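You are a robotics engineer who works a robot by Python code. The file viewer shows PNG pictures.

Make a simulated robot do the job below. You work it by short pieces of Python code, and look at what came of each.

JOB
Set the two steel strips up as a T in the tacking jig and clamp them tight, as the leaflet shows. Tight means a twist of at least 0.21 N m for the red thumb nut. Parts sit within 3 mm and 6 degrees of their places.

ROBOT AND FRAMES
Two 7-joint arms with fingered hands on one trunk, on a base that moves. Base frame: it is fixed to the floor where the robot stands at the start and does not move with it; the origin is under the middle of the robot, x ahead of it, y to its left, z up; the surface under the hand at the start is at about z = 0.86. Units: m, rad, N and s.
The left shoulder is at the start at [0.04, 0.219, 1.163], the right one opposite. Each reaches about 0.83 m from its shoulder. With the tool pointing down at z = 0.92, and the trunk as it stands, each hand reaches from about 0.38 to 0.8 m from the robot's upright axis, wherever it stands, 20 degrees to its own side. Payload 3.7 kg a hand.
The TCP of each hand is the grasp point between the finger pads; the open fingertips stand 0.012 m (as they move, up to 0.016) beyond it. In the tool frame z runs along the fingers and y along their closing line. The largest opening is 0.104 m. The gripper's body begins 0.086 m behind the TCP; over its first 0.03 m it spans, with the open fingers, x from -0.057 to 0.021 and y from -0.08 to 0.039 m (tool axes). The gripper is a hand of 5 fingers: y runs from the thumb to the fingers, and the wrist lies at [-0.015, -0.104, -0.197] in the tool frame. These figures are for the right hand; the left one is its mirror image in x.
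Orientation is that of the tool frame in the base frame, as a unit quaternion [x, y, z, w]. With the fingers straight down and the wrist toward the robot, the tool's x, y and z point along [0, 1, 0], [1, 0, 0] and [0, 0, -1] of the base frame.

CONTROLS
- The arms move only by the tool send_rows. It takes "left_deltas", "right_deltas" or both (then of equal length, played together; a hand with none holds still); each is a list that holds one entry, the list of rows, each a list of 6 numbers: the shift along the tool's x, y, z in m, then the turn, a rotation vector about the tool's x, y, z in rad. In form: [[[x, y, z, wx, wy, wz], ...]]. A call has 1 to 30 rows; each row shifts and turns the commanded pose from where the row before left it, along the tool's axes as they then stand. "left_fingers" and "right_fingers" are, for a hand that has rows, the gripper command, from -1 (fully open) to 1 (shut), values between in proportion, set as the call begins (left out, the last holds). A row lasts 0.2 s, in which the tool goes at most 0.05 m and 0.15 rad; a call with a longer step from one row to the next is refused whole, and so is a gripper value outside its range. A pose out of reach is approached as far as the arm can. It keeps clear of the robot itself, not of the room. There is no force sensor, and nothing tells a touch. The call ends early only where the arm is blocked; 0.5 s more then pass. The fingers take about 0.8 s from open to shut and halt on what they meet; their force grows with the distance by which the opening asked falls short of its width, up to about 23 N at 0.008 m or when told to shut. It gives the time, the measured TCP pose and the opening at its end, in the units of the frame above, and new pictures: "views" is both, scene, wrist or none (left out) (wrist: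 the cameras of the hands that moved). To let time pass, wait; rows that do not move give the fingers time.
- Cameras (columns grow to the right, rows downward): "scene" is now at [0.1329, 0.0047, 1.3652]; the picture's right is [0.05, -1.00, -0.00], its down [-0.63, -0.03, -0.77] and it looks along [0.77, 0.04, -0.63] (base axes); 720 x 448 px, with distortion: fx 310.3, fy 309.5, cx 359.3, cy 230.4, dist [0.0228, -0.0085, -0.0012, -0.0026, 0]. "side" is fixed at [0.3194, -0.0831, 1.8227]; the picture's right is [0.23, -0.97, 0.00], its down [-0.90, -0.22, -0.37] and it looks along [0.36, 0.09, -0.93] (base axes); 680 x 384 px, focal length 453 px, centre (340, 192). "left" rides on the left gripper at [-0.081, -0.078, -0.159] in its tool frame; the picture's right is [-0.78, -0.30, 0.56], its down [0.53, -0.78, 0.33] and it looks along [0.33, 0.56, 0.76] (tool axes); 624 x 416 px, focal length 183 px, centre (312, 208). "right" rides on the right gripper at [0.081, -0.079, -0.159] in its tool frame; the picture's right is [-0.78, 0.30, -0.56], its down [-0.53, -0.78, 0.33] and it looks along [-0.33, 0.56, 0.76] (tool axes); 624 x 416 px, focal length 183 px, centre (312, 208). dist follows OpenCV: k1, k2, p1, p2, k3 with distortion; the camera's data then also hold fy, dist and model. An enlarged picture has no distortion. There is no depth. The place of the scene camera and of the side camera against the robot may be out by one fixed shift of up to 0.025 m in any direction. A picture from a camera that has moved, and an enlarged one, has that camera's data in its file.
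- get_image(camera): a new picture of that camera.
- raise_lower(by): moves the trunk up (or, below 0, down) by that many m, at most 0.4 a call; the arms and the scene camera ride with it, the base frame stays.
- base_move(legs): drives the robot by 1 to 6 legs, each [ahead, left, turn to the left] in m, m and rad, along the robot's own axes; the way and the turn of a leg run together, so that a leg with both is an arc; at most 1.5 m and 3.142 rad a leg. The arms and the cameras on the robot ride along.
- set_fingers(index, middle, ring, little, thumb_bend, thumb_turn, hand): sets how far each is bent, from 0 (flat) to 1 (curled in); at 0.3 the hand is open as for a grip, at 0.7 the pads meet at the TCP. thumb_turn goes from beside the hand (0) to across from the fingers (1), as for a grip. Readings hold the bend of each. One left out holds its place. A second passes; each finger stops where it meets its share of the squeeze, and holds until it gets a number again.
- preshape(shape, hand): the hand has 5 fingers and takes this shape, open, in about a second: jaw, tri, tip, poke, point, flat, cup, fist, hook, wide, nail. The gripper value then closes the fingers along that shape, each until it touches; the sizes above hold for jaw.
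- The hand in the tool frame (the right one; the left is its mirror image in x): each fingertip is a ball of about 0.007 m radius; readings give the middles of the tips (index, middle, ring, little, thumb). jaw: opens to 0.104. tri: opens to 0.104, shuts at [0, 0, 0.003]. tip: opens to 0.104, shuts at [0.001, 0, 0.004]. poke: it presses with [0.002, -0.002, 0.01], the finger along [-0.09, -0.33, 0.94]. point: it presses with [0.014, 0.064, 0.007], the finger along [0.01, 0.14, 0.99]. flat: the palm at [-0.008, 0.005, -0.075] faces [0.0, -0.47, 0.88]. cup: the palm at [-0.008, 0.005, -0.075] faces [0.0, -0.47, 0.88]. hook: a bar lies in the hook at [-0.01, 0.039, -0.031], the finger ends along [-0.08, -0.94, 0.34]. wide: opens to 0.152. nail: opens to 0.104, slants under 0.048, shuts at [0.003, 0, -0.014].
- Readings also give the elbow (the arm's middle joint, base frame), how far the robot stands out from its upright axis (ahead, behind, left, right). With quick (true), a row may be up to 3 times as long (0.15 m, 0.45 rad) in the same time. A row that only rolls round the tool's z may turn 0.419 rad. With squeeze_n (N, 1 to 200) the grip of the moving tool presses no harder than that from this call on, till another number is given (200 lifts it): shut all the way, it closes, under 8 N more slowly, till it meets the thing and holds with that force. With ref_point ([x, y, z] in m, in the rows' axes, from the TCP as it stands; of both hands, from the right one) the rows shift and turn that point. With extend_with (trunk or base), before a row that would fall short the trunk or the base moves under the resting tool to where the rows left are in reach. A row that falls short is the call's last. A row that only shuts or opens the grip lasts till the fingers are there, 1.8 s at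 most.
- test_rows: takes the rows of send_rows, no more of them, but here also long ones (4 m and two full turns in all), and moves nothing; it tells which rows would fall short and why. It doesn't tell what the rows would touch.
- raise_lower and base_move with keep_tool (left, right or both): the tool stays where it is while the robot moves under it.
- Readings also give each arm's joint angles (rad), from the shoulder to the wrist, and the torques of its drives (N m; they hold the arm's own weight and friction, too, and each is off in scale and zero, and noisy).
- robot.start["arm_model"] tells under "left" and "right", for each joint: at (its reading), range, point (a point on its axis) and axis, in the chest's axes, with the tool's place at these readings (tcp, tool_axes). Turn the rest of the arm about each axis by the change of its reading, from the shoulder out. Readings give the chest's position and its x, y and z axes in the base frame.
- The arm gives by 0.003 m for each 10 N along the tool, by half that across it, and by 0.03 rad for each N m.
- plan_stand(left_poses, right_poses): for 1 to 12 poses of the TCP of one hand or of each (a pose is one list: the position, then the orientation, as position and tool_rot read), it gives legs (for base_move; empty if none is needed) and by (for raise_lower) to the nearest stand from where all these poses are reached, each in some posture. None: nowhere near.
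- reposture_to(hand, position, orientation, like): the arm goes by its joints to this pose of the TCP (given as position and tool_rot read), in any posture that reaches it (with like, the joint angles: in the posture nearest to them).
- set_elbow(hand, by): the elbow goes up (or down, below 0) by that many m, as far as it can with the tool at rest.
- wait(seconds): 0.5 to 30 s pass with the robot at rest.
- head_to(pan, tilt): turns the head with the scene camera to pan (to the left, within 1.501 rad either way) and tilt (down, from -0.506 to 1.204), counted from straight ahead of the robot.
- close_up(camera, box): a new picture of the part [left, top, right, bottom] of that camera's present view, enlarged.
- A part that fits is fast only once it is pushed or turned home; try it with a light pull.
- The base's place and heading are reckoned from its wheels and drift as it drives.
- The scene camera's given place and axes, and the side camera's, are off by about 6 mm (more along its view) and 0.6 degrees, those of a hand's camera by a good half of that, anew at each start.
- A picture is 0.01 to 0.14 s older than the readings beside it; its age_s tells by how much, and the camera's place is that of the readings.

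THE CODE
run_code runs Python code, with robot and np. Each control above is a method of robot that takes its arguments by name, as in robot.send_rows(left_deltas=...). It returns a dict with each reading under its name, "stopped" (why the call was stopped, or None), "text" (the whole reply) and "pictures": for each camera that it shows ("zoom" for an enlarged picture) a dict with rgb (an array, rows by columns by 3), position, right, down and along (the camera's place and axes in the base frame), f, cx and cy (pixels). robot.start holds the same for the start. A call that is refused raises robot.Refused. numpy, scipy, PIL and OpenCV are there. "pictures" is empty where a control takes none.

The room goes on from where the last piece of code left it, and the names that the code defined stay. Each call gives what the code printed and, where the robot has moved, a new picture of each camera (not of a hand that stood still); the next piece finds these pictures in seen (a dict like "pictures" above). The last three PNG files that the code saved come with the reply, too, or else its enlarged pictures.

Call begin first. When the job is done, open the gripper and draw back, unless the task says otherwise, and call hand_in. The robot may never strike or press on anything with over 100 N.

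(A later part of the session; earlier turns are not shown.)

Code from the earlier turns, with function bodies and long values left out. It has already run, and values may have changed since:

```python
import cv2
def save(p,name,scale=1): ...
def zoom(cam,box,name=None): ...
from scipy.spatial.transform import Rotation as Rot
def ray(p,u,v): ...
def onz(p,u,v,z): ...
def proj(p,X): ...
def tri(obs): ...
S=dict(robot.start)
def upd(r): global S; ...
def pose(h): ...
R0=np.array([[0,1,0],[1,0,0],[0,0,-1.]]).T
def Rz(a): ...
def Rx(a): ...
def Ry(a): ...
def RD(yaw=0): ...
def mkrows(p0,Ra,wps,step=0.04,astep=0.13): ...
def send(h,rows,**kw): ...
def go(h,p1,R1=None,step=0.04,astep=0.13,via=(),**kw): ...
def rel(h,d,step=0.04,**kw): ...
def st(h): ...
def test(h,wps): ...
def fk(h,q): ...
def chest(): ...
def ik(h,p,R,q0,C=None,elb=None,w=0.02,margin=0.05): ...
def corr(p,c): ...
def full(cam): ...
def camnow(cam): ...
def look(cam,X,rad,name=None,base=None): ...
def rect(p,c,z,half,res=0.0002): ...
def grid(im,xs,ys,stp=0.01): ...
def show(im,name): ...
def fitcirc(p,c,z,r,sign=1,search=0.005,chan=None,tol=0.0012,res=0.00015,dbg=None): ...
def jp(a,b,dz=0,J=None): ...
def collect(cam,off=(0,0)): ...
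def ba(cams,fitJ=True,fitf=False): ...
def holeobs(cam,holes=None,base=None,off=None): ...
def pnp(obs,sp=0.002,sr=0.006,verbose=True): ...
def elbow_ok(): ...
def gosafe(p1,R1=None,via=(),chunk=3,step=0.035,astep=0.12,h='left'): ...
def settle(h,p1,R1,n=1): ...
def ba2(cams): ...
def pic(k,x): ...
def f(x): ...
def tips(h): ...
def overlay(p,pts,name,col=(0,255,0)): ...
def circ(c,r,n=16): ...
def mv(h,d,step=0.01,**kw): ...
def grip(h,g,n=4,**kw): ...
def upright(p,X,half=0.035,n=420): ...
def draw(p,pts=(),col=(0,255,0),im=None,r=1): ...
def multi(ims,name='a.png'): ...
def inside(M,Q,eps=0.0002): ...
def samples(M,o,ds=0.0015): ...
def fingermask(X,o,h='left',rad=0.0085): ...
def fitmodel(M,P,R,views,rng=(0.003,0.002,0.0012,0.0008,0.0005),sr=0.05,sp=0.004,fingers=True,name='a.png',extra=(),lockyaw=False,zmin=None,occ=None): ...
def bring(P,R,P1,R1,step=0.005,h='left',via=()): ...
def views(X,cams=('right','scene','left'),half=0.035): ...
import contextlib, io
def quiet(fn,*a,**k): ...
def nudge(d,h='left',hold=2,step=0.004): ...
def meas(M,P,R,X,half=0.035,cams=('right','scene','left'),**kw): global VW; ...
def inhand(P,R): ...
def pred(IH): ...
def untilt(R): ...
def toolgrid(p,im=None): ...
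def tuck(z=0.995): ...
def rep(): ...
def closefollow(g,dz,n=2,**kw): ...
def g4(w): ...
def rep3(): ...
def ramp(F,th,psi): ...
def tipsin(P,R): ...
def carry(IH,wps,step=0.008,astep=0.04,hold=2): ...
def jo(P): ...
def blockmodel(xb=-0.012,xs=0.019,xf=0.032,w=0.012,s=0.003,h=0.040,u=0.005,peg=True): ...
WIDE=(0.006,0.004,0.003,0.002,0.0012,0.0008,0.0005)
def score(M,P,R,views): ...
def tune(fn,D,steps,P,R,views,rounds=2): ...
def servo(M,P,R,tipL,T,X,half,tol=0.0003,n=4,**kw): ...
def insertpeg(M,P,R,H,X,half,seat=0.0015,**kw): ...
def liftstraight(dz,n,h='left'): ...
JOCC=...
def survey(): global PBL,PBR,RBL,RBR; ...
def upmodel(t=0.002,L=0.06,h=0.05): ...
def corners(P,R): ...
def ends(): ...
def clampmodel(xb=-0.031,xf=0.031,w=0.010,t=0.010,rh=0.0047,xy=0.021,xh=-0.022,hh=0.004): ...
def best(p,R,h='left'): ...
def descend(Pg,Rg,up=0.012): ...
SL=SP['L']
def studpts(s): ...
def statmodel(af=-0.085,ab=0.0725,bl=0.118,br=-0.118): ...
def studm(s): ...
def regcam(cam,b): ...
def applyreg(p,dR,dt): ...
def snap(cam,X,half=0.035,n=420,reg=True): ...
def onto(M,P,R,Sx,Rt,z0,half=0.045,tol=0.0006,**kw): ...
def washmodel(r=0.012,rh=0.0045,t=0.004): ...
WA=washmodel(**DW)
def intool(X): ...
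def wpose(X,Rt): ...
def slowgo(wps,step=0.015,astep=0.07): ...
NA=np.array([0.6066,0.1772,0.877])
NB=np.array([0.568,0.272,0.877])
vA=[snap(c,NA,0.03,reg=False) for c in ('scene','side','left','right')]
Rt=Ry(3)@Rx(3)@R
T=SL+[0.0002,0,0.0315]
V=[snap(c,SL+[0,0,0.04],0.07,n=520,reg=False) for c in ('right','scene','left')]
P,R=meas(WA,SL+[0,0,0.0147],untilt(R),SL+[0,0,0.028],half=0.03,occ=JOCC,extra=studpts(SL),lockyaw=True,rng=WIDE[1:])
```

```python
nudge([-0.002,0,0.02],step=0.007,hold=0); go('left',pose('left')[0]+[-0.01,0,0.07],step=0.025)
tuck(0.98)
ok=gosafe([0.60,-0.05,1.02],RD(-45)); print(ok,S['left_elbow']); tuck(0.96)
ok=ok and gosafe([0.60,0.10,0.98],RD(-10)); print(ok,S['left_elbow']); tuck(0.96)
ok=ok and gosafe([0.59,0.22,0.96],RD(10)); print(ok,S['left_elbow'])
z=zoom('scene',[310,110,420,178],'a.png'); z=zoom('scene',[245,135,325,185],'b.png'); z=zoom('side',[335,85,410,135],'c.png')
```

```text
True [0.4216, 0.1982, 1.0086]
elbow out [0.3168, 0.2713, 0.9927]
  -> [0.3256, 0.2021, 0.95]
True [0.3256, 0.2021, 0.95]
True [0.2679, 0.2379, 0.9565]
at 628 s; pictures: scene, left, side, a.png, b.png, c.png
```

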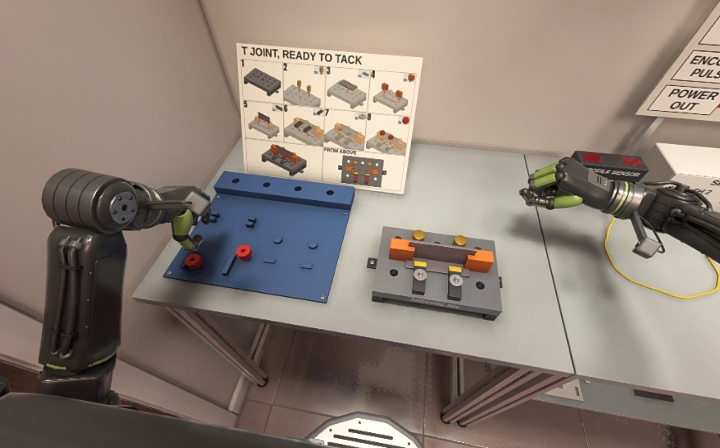

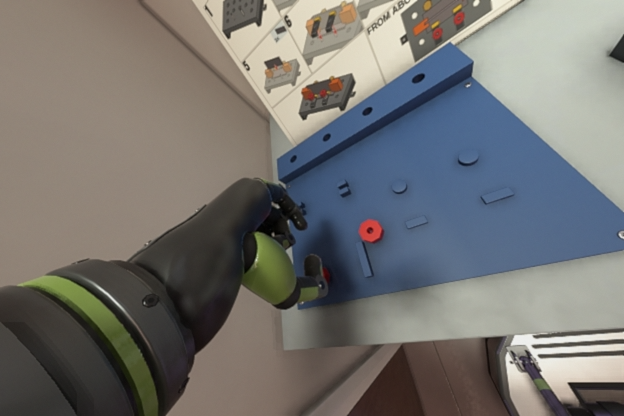

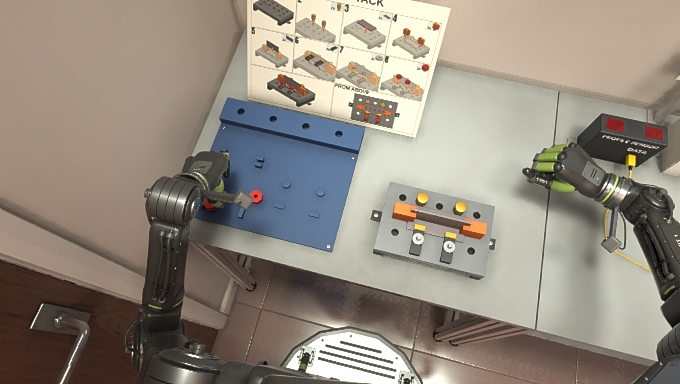

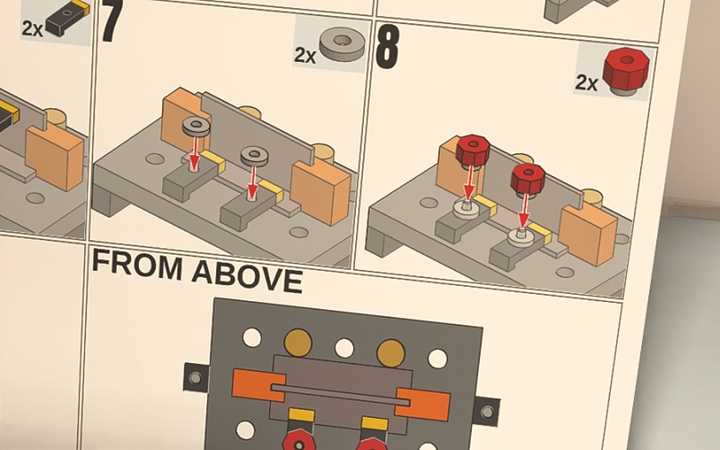

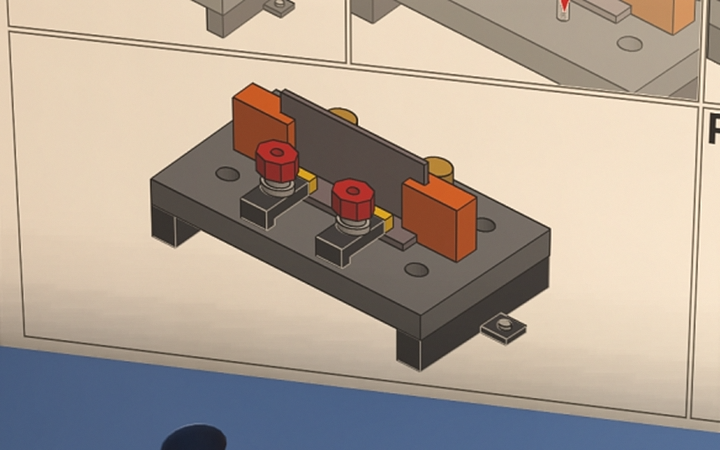

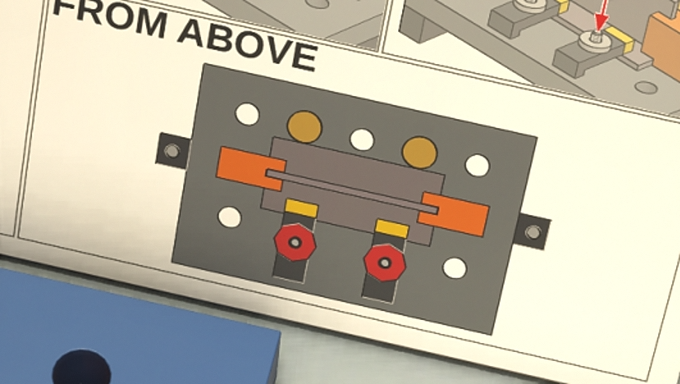

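```python
_samples0=samples; _inside0=inside
def inside(M,Q,eps=0.0002):
    m=_inside0(M,Q,eps)
    for s in M:
        if s[0]=='oct':
            _,a,z0,z1=s; k=(Q[...,2]>z0+eps)&(Q[...,2]<z1-eps)
            for t in np.radians([0,45,90,135]): k&=np.abs(Q[...,0]*np.cos(t)+Q[...,1]*np.sin(t))<a-eps
            m=m|k
    return m
def nutm(a=0.014,h=0.02,hc=0.006,rc=0.008,rh=0.0045):
    r=a/np.cos(np.pi/8); V=[(r*np.cos(t),r*np.sin(t)) for t in np.radians(22.5+45*np.arange(9))]
    M=[('oct',a,hc,h),('cyl',0,0,rc,0,hc),('cir',0,0,rh,h)]
    for i in range(8):
        M+=[('seg',(*V[i],hc),(*V[i+1],hc)),('seg',(*V[i],h),(*V[i+1],h)),('seg',(*V[i],hc),(*V[i],h))]
    return M
bestv=None
for yw in range(0,45,5):
    buf=io.StringIO()
    with contextlib.redirect_stdout(buf): P_,R_=fitmodel(nutm(),[0.6066,0.1772,0.866],Rz(yw),vA[:3],rng=WIDE[1:],fingers=False,name=None,sr=0.03)
    sc,P_,R_=score(nutm(),P_,R_,vA[:3]); print(yw,sc,P_,Rot.from_matrix(R_).as_euler('xyz',degrees=True).round(1))
    if bestv is None or sc>bestv[0]: bestv=(sc,P_,R_)
D,PA,RA=tune(nutm,dict(a=0.014,h=0.02,hc=0.006,rc=0.008,rh=0.0045),dict(a=0.00025,hc=0.0005,h=0.0005,rh=0.00025),bestv[1],bestv[2],vA[:3])
PA,RA=fitmodel(nutm(**D),PA,RA,vA[:3],fingers=False,name='a.png')
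vB=[snap('right',X,0.03,reg=False) for X in (NA,NB)]
multi([v['rgb'] for v in vB],'b.png')
```

```text
0 278.5 [0.6058 0.1762 0.8684] [-0.9  1.4 10.3]
5 278.5 [0.6058 0.1762 0.8684] [-0.9  1.4 10.3]
10 278.5 [0.6058 0.1762 0.8684] [-0.9  1.4 10.3]
15 270.0 [0.6058 0.1762 0.8684] [-0.9  1.3 10.3]
20 276.5 [0.6058 0.1762 0.8684] [-0.9  1.4 10.3]
25 272.5 [0.6058 0.1762 0.8684] [-0.9  1.4 10.3]
30 106.0 [0.6059 0.1766 0.8681] [ 0.2  1.3 30.4]
35 261.0 [0.6059 0.1762 0.8684] [-0.1  1.5 55. ]
40 265.5 [0.6058 0.1762 0.8684] [ 0.3  1.6 55.4]
280.0
373.0 {'a': 0.01375, 'h': 0.02, 'hc': 0.0065, 'rc': 0.008, 'rh': 0.00425}
373.0 {'a': 0.01375, 'h': 0.02, 'hc': 0.0065, 'rc': 0.008, 'rh': 0.00425}
 fit inliers [(134, 149), (122, 143), (142, 150)] P [0.6055 0.176  0.8696] rpy [ 0.19 -0.3  10.59]
at 628 s; pictures: a.png, b.png
```

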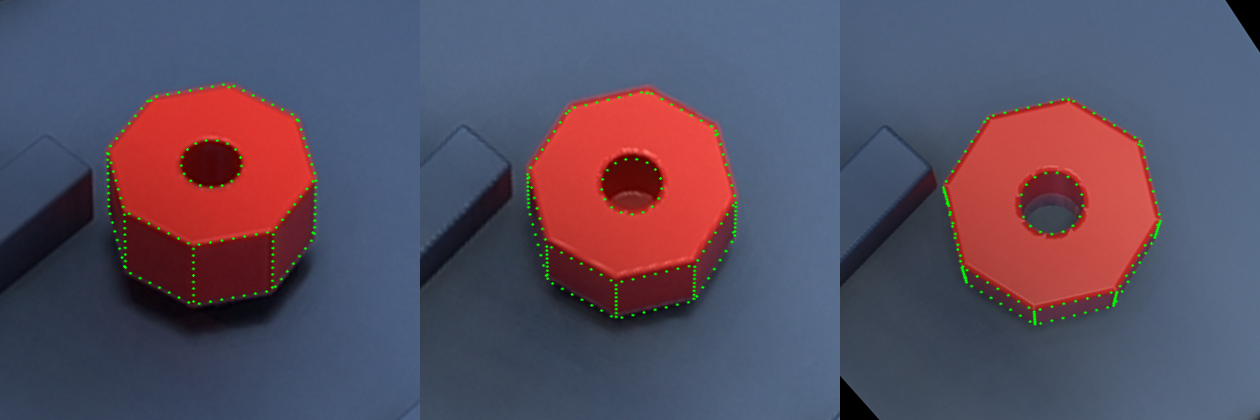

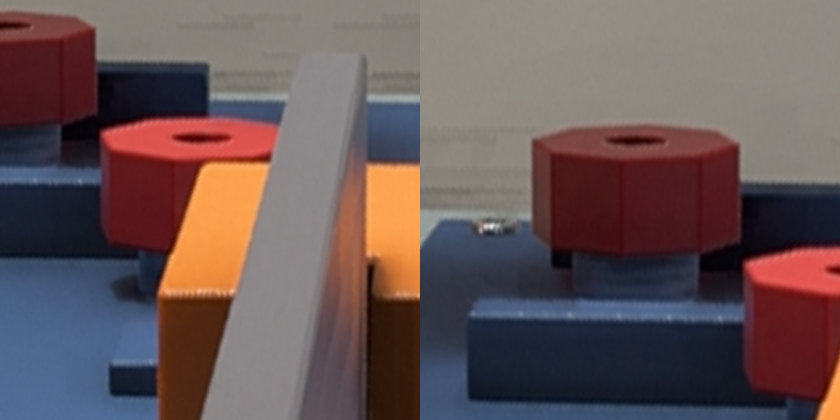

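```python
NUT=nutm(a=0.01386,h=0.022,hc=0.008,rc=0.009,rh=0.0044)
ok=gosafe([0.60,0.05,1.0],RD(0)); tuck(0.96)
ok=ok and gosafe([0.62,-0.2,1.02],RD(0)); print(ok,S['left_elbow'],S['left_joint angles'])
ims=[]
def prof(name):
    Pt,Rt=pose('left'); p=look('right',Pt+[0,0,0.025],0.085)
    ys=np.arange(-0.08,0.08,0.00025); zs=np.arange(-0.075,0.02,0.00025)
    X=Pt+ys[None,:,None]*Rt[:,1]+zs[:,None,None]*Rt[:,2]-0.003*Rt[:,0]
    uv=proj(p,X).astype(np.float32); im=cv2.remap(np.ascontiguousarray(p['rgb']).astype(np.uint8),uv[...,0],uv[...,1],cv2.INTER_CUBIC)
    im=np.clip(im.astype(float)*1.5,0,255).astype(np.uint8)
    for y in range(-80,81,10): cv2.line(im,(int((y+80)*4),0),(int((y+80)*4),im.shape[0]),(255,255,0) if y%50==0 else (0,255,255),1)
    for z in range(-70,21,10): cv2.line(im,(0,int((z+75)*4)),(im.shape[1],int((z+75)*4)),(255,255,0) if z%50==0 else (0,255,255),1)
    print(name,S['left_grip_width'],np.array(S['left_fingertips'])*1000); return im
for sh in ('tri','tip'):
    upd(robot.preshape(shape=sh,hand='left'))
    for w in (0.036,0.027):
        grip('left',g4(w),5,squeeze_n=200); ims.append(prof(sh))
show(np.vstack([np.hstack(ims[:2]),np.hstack(ims[2:])]),'a.png')
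```

```text
True [0.5275, 0.0928, 1.1184] [1.169, 0.079, -1.246, 1.894, 0.559, -1.934, 1.422]
tri 0.0364 [[ -7.4  25.2   4.2]
 [  8.7  25.7   4.1]
 [ 25.3  -6.3 -55.2]
 [ 35.7  -8.2 -61.1]
 [ -0.6 -26.    2.7]]
tri 0.0253 [[ -9.   19.8   3.8]
 [  9.2  20.5   4.5]
 [ 25.3  -6.3 -55.2]
 [ 34.9  -8.4 -61.8]
 [ -0.1 -20.6   2.7]]
tip 0.0348 [[  0.1  24.9   4.2]
 [  9.1  -3.3 -46.9]
 [ 25.3  -6.3 -55.2]
 [ 37.5  -7.8 -63.1]
 [ -0.2 -25.6   3.1]]
tip 0.0274 [[  0.   20.4   3.5]
 [  9.1  -3.3 -46.9]
 [ 25.3  -6.3 -55.2]
 [ 36.7  -7.9 -62.1]
 [ -0.5 -20.7   2.9]]
at 642 s; pictures: scene, left, side, a.png
```

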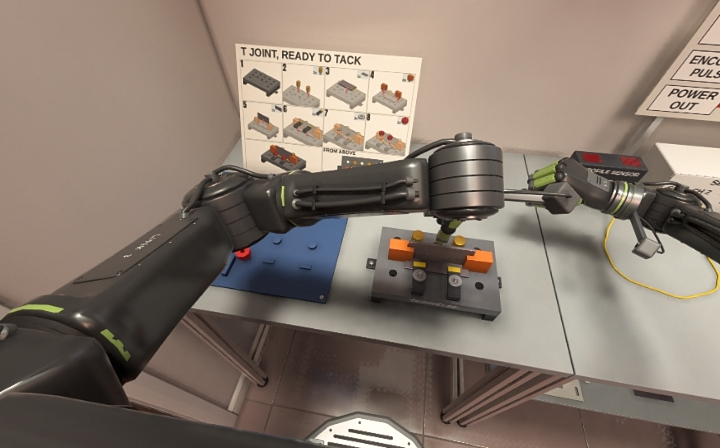

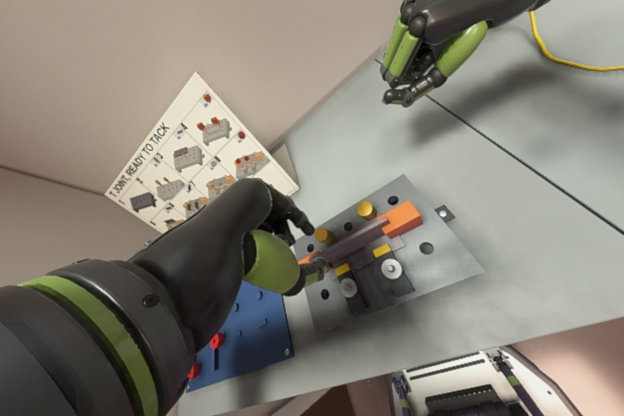

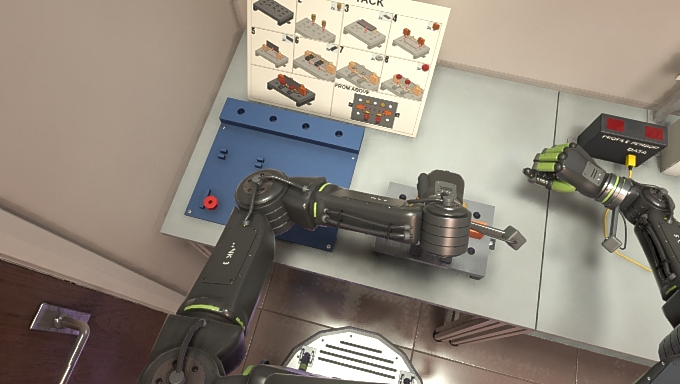

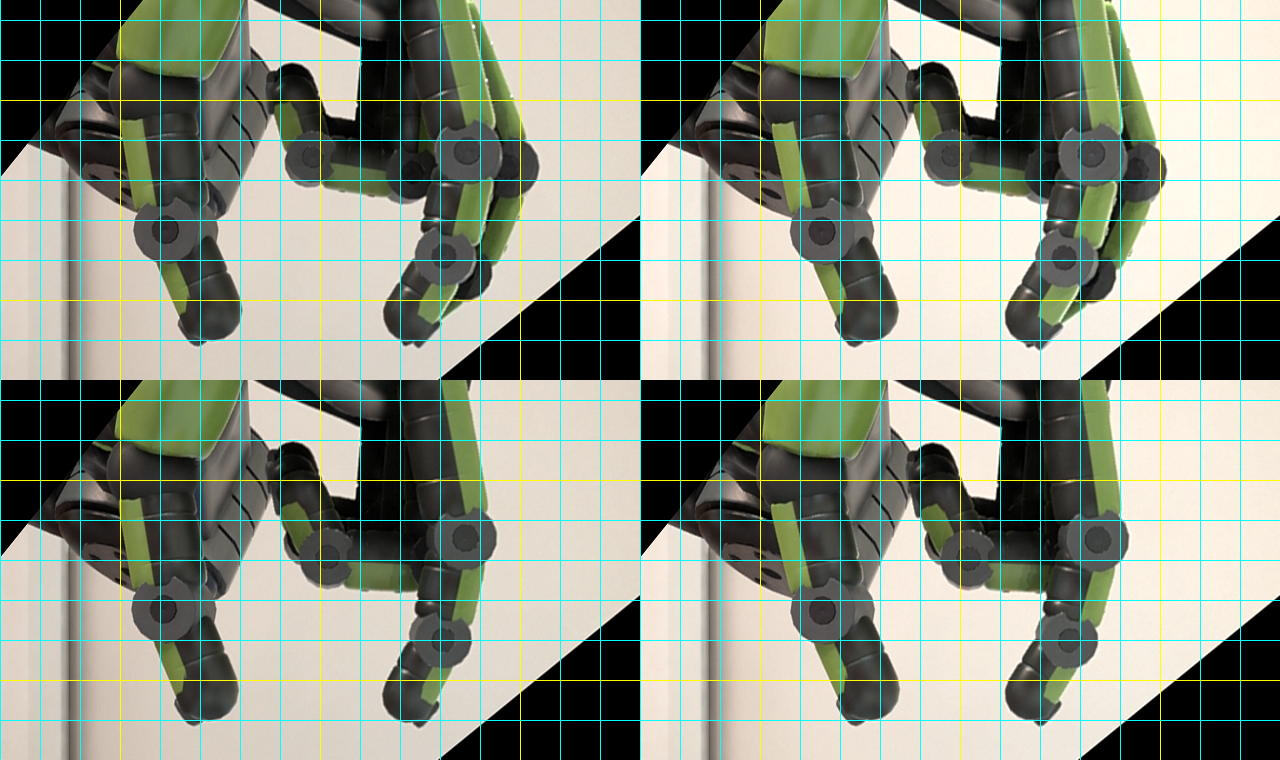

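```python
upd(robot.preshape(shape='tri',hand='left')); grip('left',g4(0.04),3)
tuck(0.99); print(S['left_elbow'])
ok=gosafe([0.61,-0.02,1.0],RD(0)); tuck(0.95); print(ok,S['left_elbow'])
Rg=RD(10.6); Pg=np.array([0.6055,0.1762,0.8855])
ok=ok and gosafe(Pg+[0,0,0.06],Rg); print(ok,S['left_elbow'])
if ok:
    go('left',Pg+[0,0,0.025],Rg,step=0.012); nudge([0,0,0])
    vs=[snap(c,NA,0.035,reg=False) for c in ('scene','side','left')]
    PA,RA=fitmodel(NUT,[0.6055,0.176,0.866],Rz(10.6),vs,rng=WIDE[1:],sr=0.01); rep3(); print(intool(PA)*1000)
```

```text
[0.5076, 0.0743, 1.0745]
True [0.4109, 0.1838, 0.9908]
elbow out [0.3442, 0.2544, 0.989]
False [0.3442, 0.2544, 0.989]
at 651 s; pictures: scene, left, side
```

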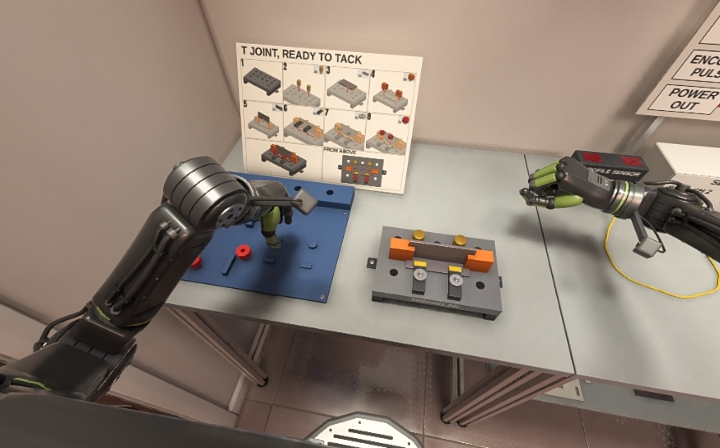

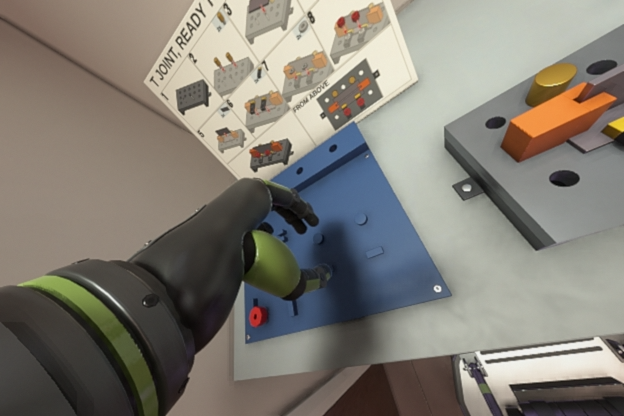

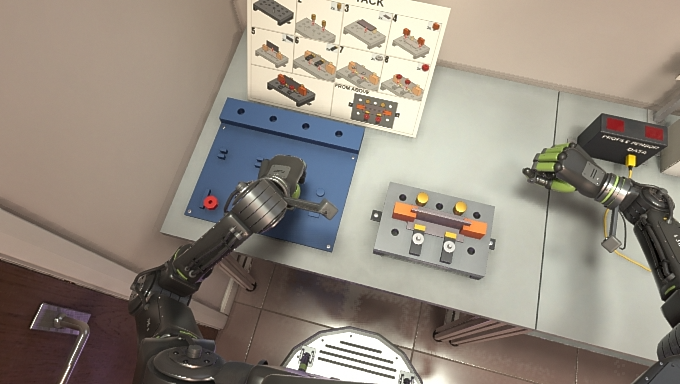

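```python
tuck(0.95); print(S['left_elbow'])
ok=gosafe(Pg+[0,0,0.06],Rg); print(ok,S['left_elbow'])
if ok:
    go('left',Pg+[0,0,0.025],Rg,step=0.012); nudge([0,0,0])
    vs=[snap(c,NA,0.035,reg=False) for c in ('scene','side','left')]
    PA,RA=fitmodel(NUT,[0.6055,0.176,0.866],Rz(10.6),vs,rng=WIDE[1:],sr=0.01); rep3(); print(intool(PA)*1000)
```

```text
[0.3328, 0.1906, 0.952]
True [0.2784, 0.231, 0.9552]
 fit inliers [(86, 124), (62, 88), (77, 138)] P [0.6061 0.1767 0.8657] rpy [ 0.46  0.71 10.33]
 tcp [0.6043 0.1751 0.9099] w 0.0387 idx [0.6324 0.1713 0.9055] mid [0.6289 0.1894 0.9055] thb [0.5773 0.1701 0.9066] tq [5.  5.  3.  4.8]
[ 1.2886  2.0644 44.1962]
at 656 s; pictures: scene, left, side, a.png
```

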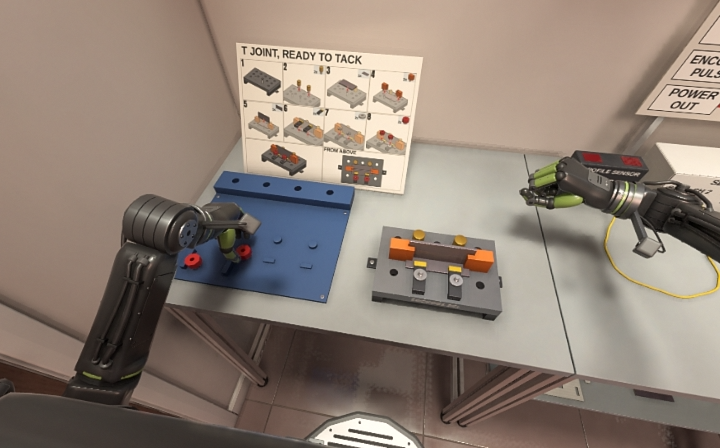

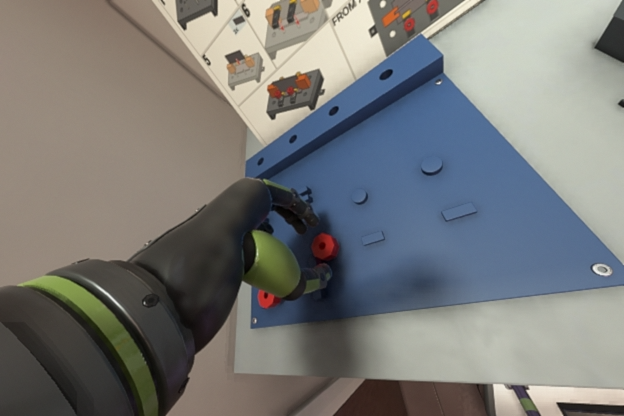

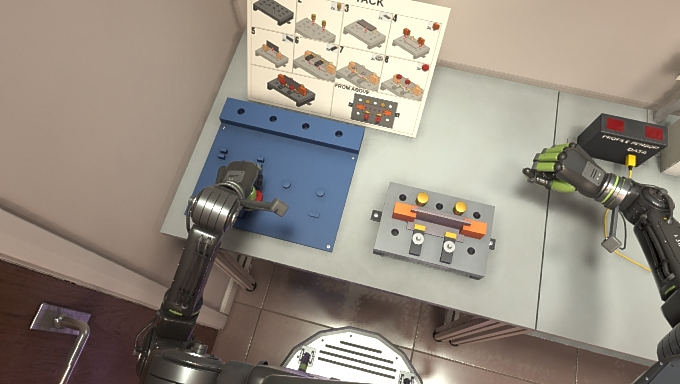

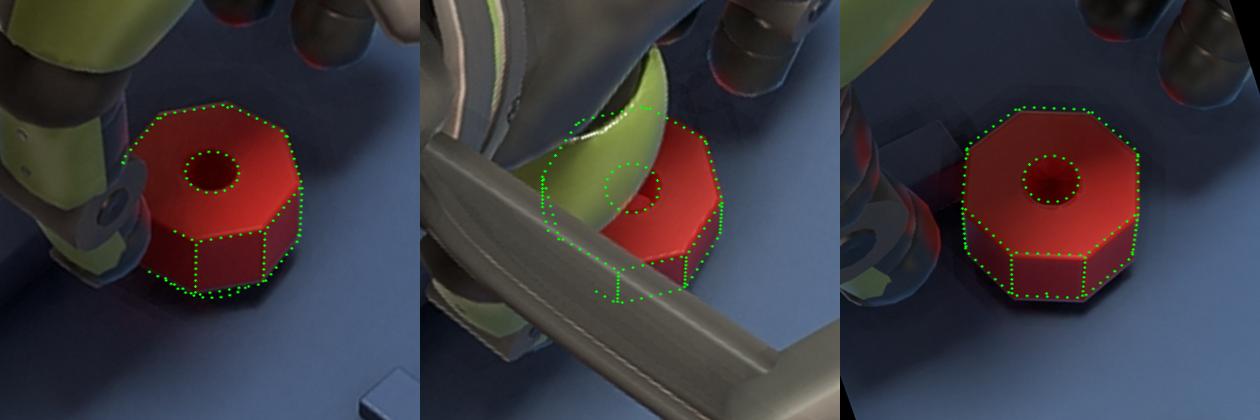

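```python
Pg=np.array([0.6058,0.1764,0.8850])
descend(Pg,Rg,0.014)
grip('left',g4(0.031),4,squeeze_n=5); rep3()
grip('left',g4(0.0255),4,squeeze_n=6); rep3()
grip('left',g4(0.020),4,squeeze_n=12); rep3()
vs=[snap(c,NA,0.035,reg=False) for c in ('scene','left')]
P,R=fitmodel(NUT,PA,RA,vs,rng=WIDE[1:],sr=0.03); print(intool(P)*1000); print(tipsin(P,R))
```

```text
tcp [0.6058 0.1769 0.8851] w 0.0387 idx [0.6339 0.1731 0.8807] mid [0.6304 0.1912 0.8807] thb [0.5788 0.1719 0.8818] tq [4.7 4.4 2.9 5.4]
 tcp [0.6058 0.1768 0.8853] w 0.0294 idx [0.6294 0.1724 0.8815] mid [0.6265 0.19   0.8816] thb [0.5828 0.1724 0.8827] tq [4.8 5.  3.1 5.1]
 tcp [0.6058 0.1768 0.8855] w 0.0247 idx [0.6263 0.1718 0.8821] mid [0.6241 0.19   0.8816] thb [0.5875 0.1736 0.8822] tq [4.7 4.9 3.  5.1]
 tcp [0.6059 0.1768 0.8855] w 0.0227 idx [0.6264 0.1718 0.8821] mid [0.6232 0.1877 0.8816] thb [0.5885 0.1734 0.8825] tq [4.5 4.7 3.  5.1]
 fit inliers [(78, 93), (72, 119)] P [0.6087 0.179  0.8626] rpy [ 0.4  -0.3   9.13]
[ 1.6836  3.1467 22.8942]
[[ 16.3525  -9.8434  19.4259]
 [ 15.7495   6.3426  18.8114]
 [-20.7457  -2.2573  19.9608]]
at 663 s; pictures: scene, left, side, a.png
```

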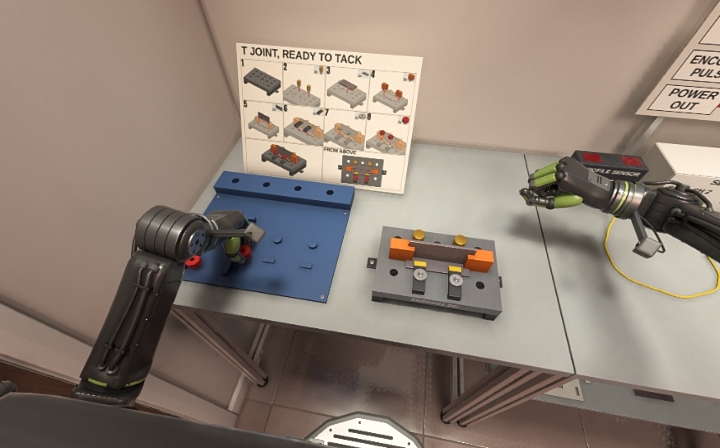

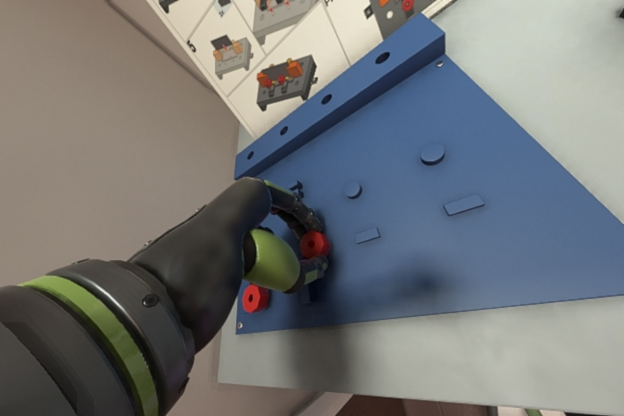

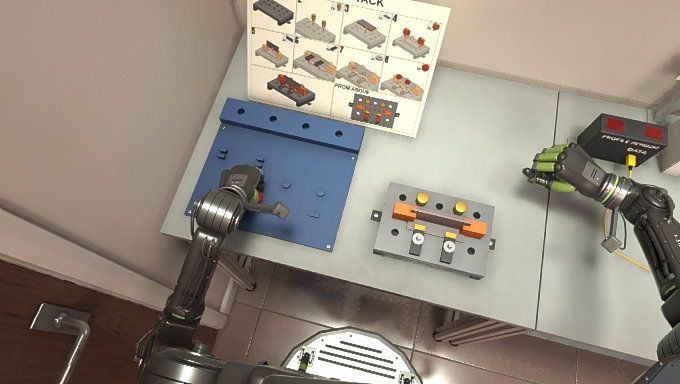

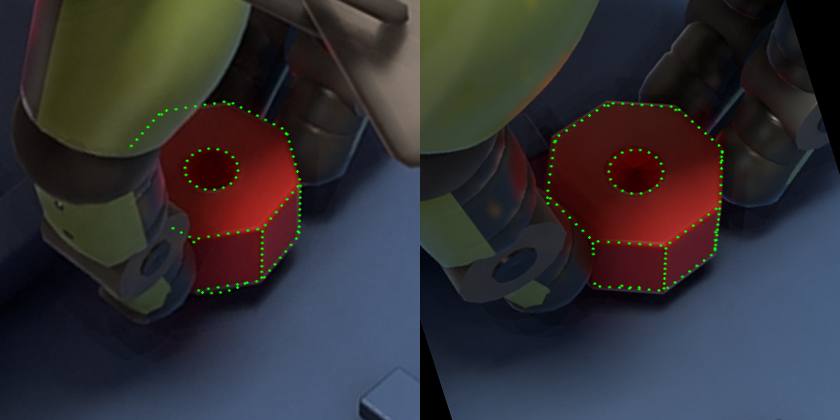

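```python
IH=inhand(np.array([0.606,0.1766,0.866]),R)
liftstraight(0.018,3)
P,R=pred(IH)
vs=[snap(c,P+[0,0,0.012],0.035,reg=False) for c in ('right','scene','left')]
P,R=fitmodel(NUT,P,R,vs,rng=WIDE[1:],sr=0.03,occ=JOCC); print(intool(P)*1000); print(tipsin(P,R))
```

```text
[ 0.8 -0.4  5.6] 0.0229
   [ 2.2  0.  11.5] 0.0229
   [ 0.8 -0.3 18.2] 0.023
 fit inliers [(67, 117), (44, 76), (80, 117)] P [0.6045 0.1764 0.8834] rpy [-1.91 -0.52  7.41]
[ 0.3266 -2.172  20.2783]
[[ 22.0065  -8.4163  16.2675]
 [ 20.9157   7.7558  16.3424]
 [-15.3001  -1.9679  16.9797]]
at 666 s; pictures: scene, left, side, a.png
```

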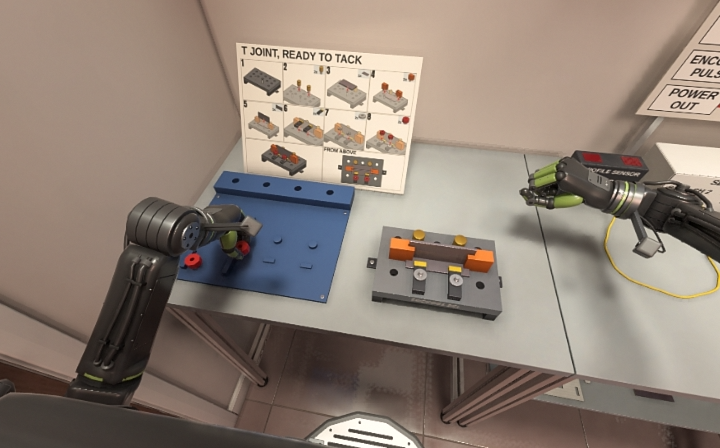

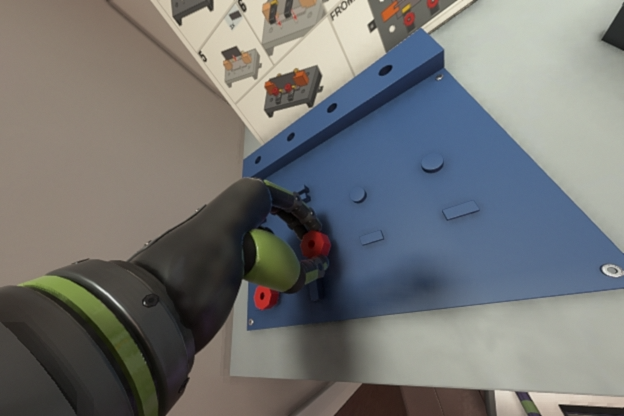

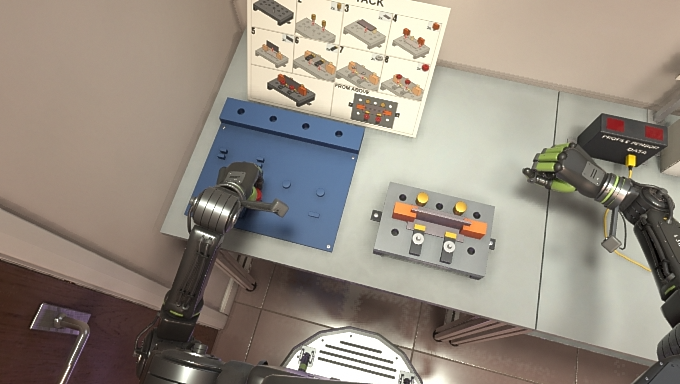

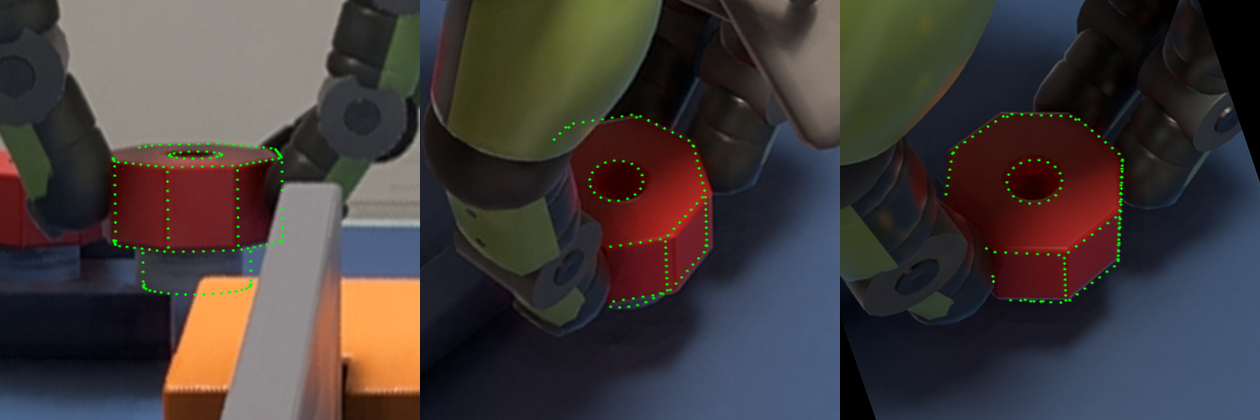

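```python
IH=(np.array([0.0005,-0.001,0.020]),inhand(P,untilt(R))[1]); IHw=IH[0]
slowgo([wpose([0.606,0.17,0.93],RD(10))],step=0.012)
slowgo([wpose([0.60,0.05,0.975],RD(-20))],step=0.02); print(S['left_elbow'],S['left_grip_width'])
slowgo([wpose([0.585,-0.10,0.98],RD(-60)),wpose(SL+[0,0,0.07],RD(-72))],step=0.02); print(S['left_elbow'],S['left_grip_width'],S['left_joint angles'])
slowgo([wpose(SL+[0,0,0.042],RD(-72))],step=0.008); nudge([0,0,0])
P,R=pred(IH)
JO2=JOCC+[('cyl',-0.048,s*0.032,0.012,0.0147,0.0197) for s in (1,-1)]
P,R=meas(NUT,P,R,SL+[0,0,0.045],half=0.035,rng=WIDE,occ=JO2,extra=studpts(SL)); print((P-SL)*1000,intool(P)*1000,R[:,2])
```

```text
[0.3537, 0.2354, 0.9823] 0.023
[0.4601, 0.1374, 1.0203] 0.023 [0.771, 0.215, -0.799, 1.981, 0.923, -1.59, -0.049]
 fit inliers [(38, 56), (113, 140), (97, 127)] P [ 0.581  -0.1838  0.9475] rpy [ -1.57   0.65 -71.15]
[-2.181  -0.0957 42.1557] [-2.8282 -0.8535 20.1385] [ 0.0296 -0.0018  0.9996]
at 675 s; pictures: scene, left, side, a.png
```

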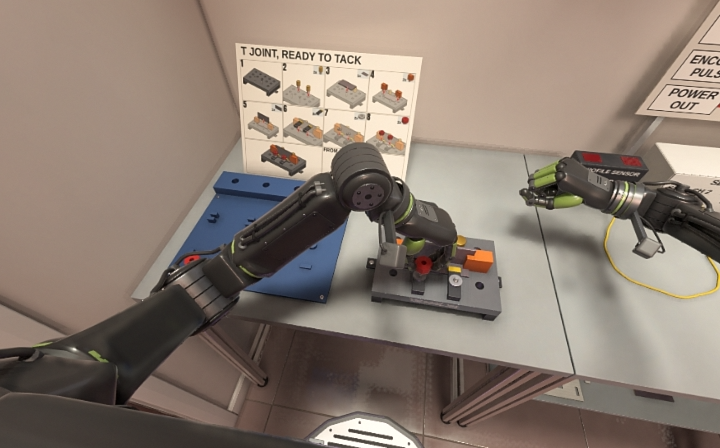

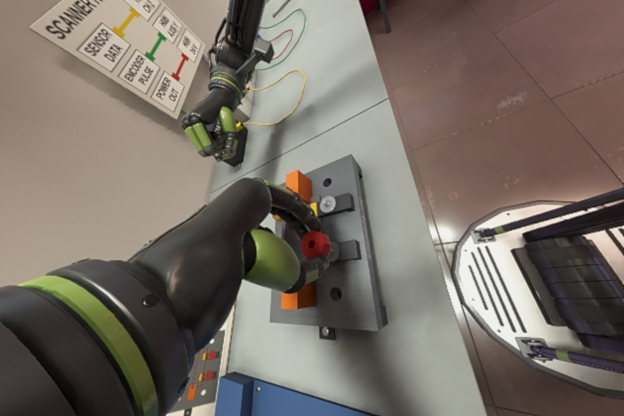

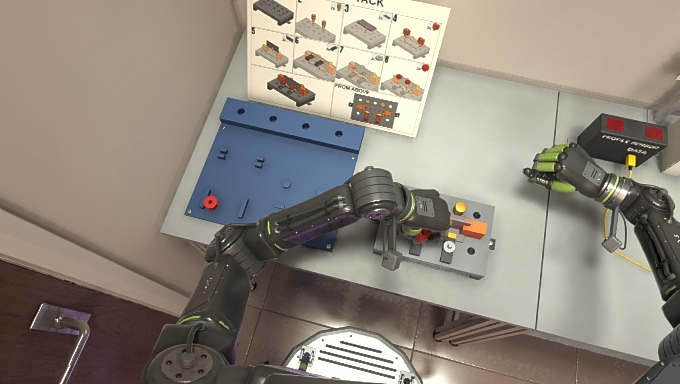

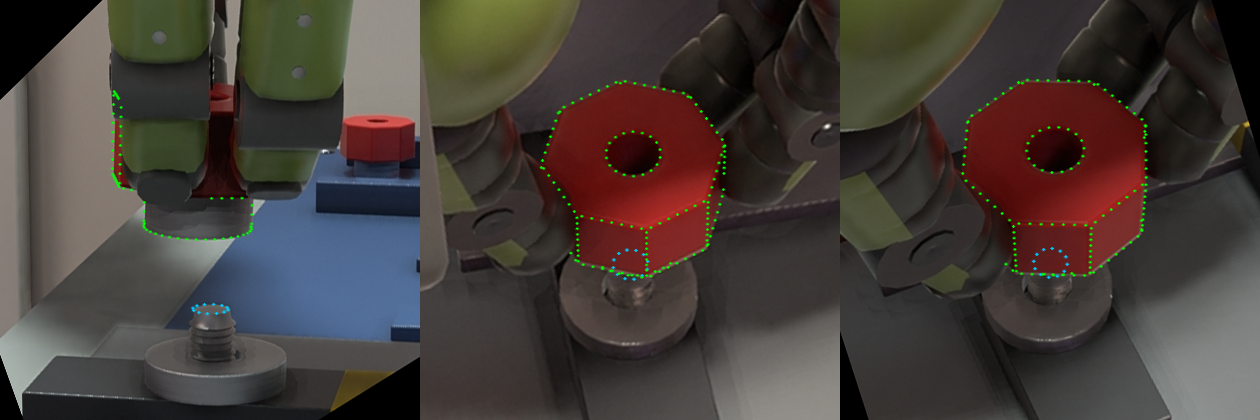

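```python
def nmeas(P,R,Sx,name='a.png',rng=WIDE[1:],**kw):
    P,R=quiet(meas,NUT,P,R,Sx+[0,0,0.038],half=0.035,rng=rng,occ=JO2,extra=studpts(Sx),name=name,**kw)
    print(' nut',((P-Sx)*1000).round(2),'tilt',np.degrees(R[:2,2]).round(1),'yaw %.1f'%yawof(R),'| tool yaw %.1f'%tyaw(),'intool',(intool(P)*1000).round(1),'w',S['left_grip_width']); return P,R
def yawof(R): return np.degrees(np.arctan2(R[1,0],R[0,0]))
def tyaw(): return yawof(pose('left')[1]@R0.T)
Rt=untilt(R); T=SL+[0,0,0.033]
bring(P,R,T,Rt,step=0.003); nudge([0,0,0]); P,R=nmeas(T,Rt,SL)
def turn(C,deg,dz=0,astep=0.08,hold=2):
    """turn the commanded pose about the vertical through C"""
    p,Rt=pose('left'); n=max(1,int(np.ceil(abs(np.radians(deg))/astep))); wps=[]
    for i in range(1,n+1):
        Q=Rz(deg*i/n); wps.append((C+Q@(p-C)+[0,0,dz*i/n],Q@Rt))
    return send('left',mkrows(p,Rt,wps,1,1)+[[0.]*6]*hold)
LOG=[]
for d in (-22,-22,22,22,10):
    r=turn(P,d); P,R=nmeas(P,Rz(d)@R,SL); LOG.append((P.copy(),R.copy(),pose('left')));print('   ',r['stopped'],S['left_elbow'],S['left_joint angles'])
```

```text
nut [-0.76  0.19 33.86] tilt [-1.4 -1. ] yaw -73.0 | tool yaw -72.2 intool [-1.8 -0.1 20. ] w 0.0232
 nut [-0.25  0.19 33.99] tilt [-0.6 -1.6] yaw -94.4 | tool yaw -94.0 intool [-2.5  0.9 19.6] w 0.0238
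    None [0.4616, 0.1479, 1.0229] [0.789, 0.239, -0.843, 1.81, 1.148, -1.511, -0.501]
 nut [ 0.95 -2.29 34.19] tilt [-3.   0.1] yaw -116.1 | tool yaw -116.4 intool [-1.8 -0.5 19.5] w 0.0226
    None [0.4857, 0.1331, 1.0498] [0.915, 0.209, -0.923, 1.621, 1.401, -1.571, -0.888]
 nut [ 1.12 -1.18 34.26] tilt [-1.6 -1.4] yaw -93.9 | tool yaw -94.2 intool [-0.4 -0.1 20.7] w 0.023
    None [0.4692, 0.1535, 1.0344] [0.838, 0.271, -0.904, 1.806, 1.189, -1.459, -0.483]
 nut [ 0.44 -1.24 33.86] tilt [ 0.4 -0.5] yaw -73.0 | tool yaw -72.2 intool [-1.   0.2 20.7] w 0.023
    None [0.4531, 0.1578, 1.0225] [0.766, 0.284, -0.909, 1.962, 0.895, -1.447, -0.054]
 nut [ 0.8  -1.78 33.36] tilt [-0.2 -0.4] yaw -62.3 | tool yaw -62.1 intool [-1.8  0.6 20.5] w 0.0228
    None [0.4511, 0.1522, 1.0098] [0.74, 0.267, -0.92, 2.009, 0.752, -1.489, 0.133]
at 686 s; pictures: scene, left, side, a.png
```

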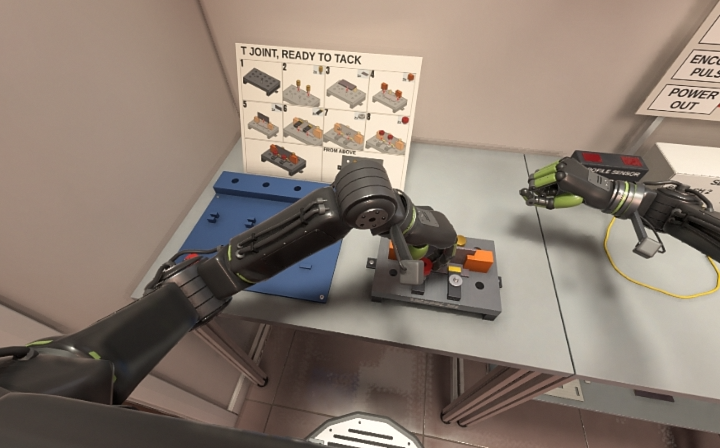

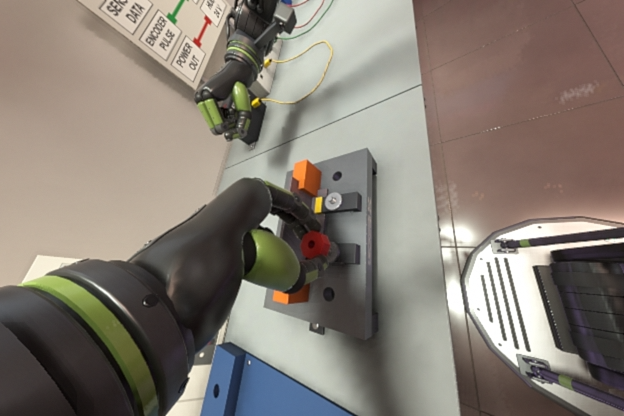

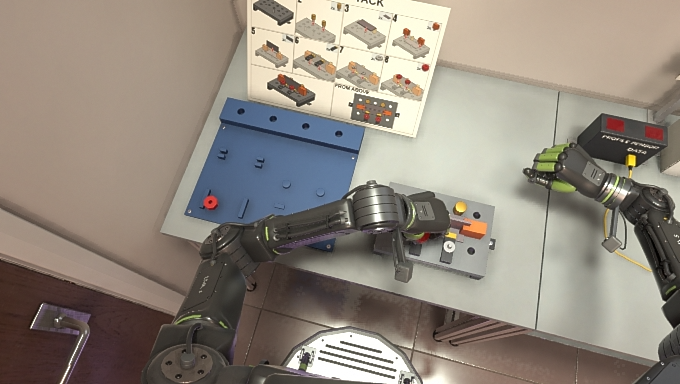

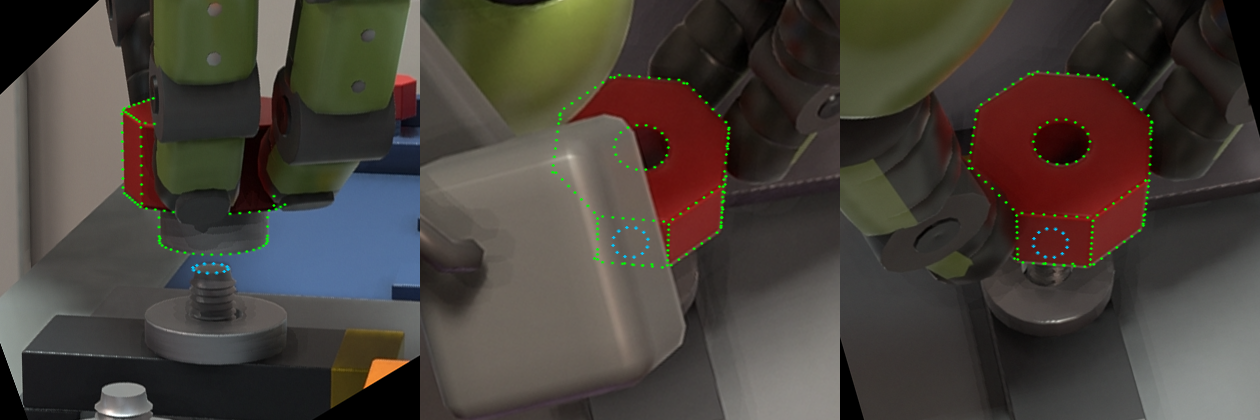

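```python
turn(P,-9); P,R=nmeas(P,Rz(-9)@R,SL)
P,R=servo(NUT,P,R,np.zeros(3),SL+[0,0,0.0305],SL+[0,0,0.038],0.035,tol=0.0005,n=4,occ=JO2,extra=studpts(SL))
if np.linalg.norm((P-SL)[:2])<0.0009:
    e=SL-P; nudge([e[0]*0.5,e[1]*0.5,-0.004],step=0.002); P,R=nmeas(P+[0,0,-0.004],R,SL); rep3()
```

```text
nut [ 1.09 -1.39 33.64] tilt [ 0.9 -0.4] yaw -71.8 | tool yaw -70.9 intool [-1.8  0.3 20.7] w 0.023
  tip err [ 0.85 -0.28  0.3 ] rpy [ -0.5   0.7 -71. ]
  tip err [-0.12  0.26  0.01] rpy [  0.3   0.6 -71.6]
 nut [ 0.51 -0.62 26.34] tilt [0.  0.5] yaw -72.2 | tool yaw -70.9 intool [-1.5 -0.1 20.3] w 0.0233
 tcp [ 0.5845 -0.1839  0.952 ] w 0.0233 idx [ 0.5822 -0.2043  0.9486] mid [ 0.5976 -0.1991  0.949 ] thb [ 0.5781 -0.1654  0.9495] tq [10.5 -2.5  5.1  4.2]
at 690 s; pictures: scene, left, side, a.png
```

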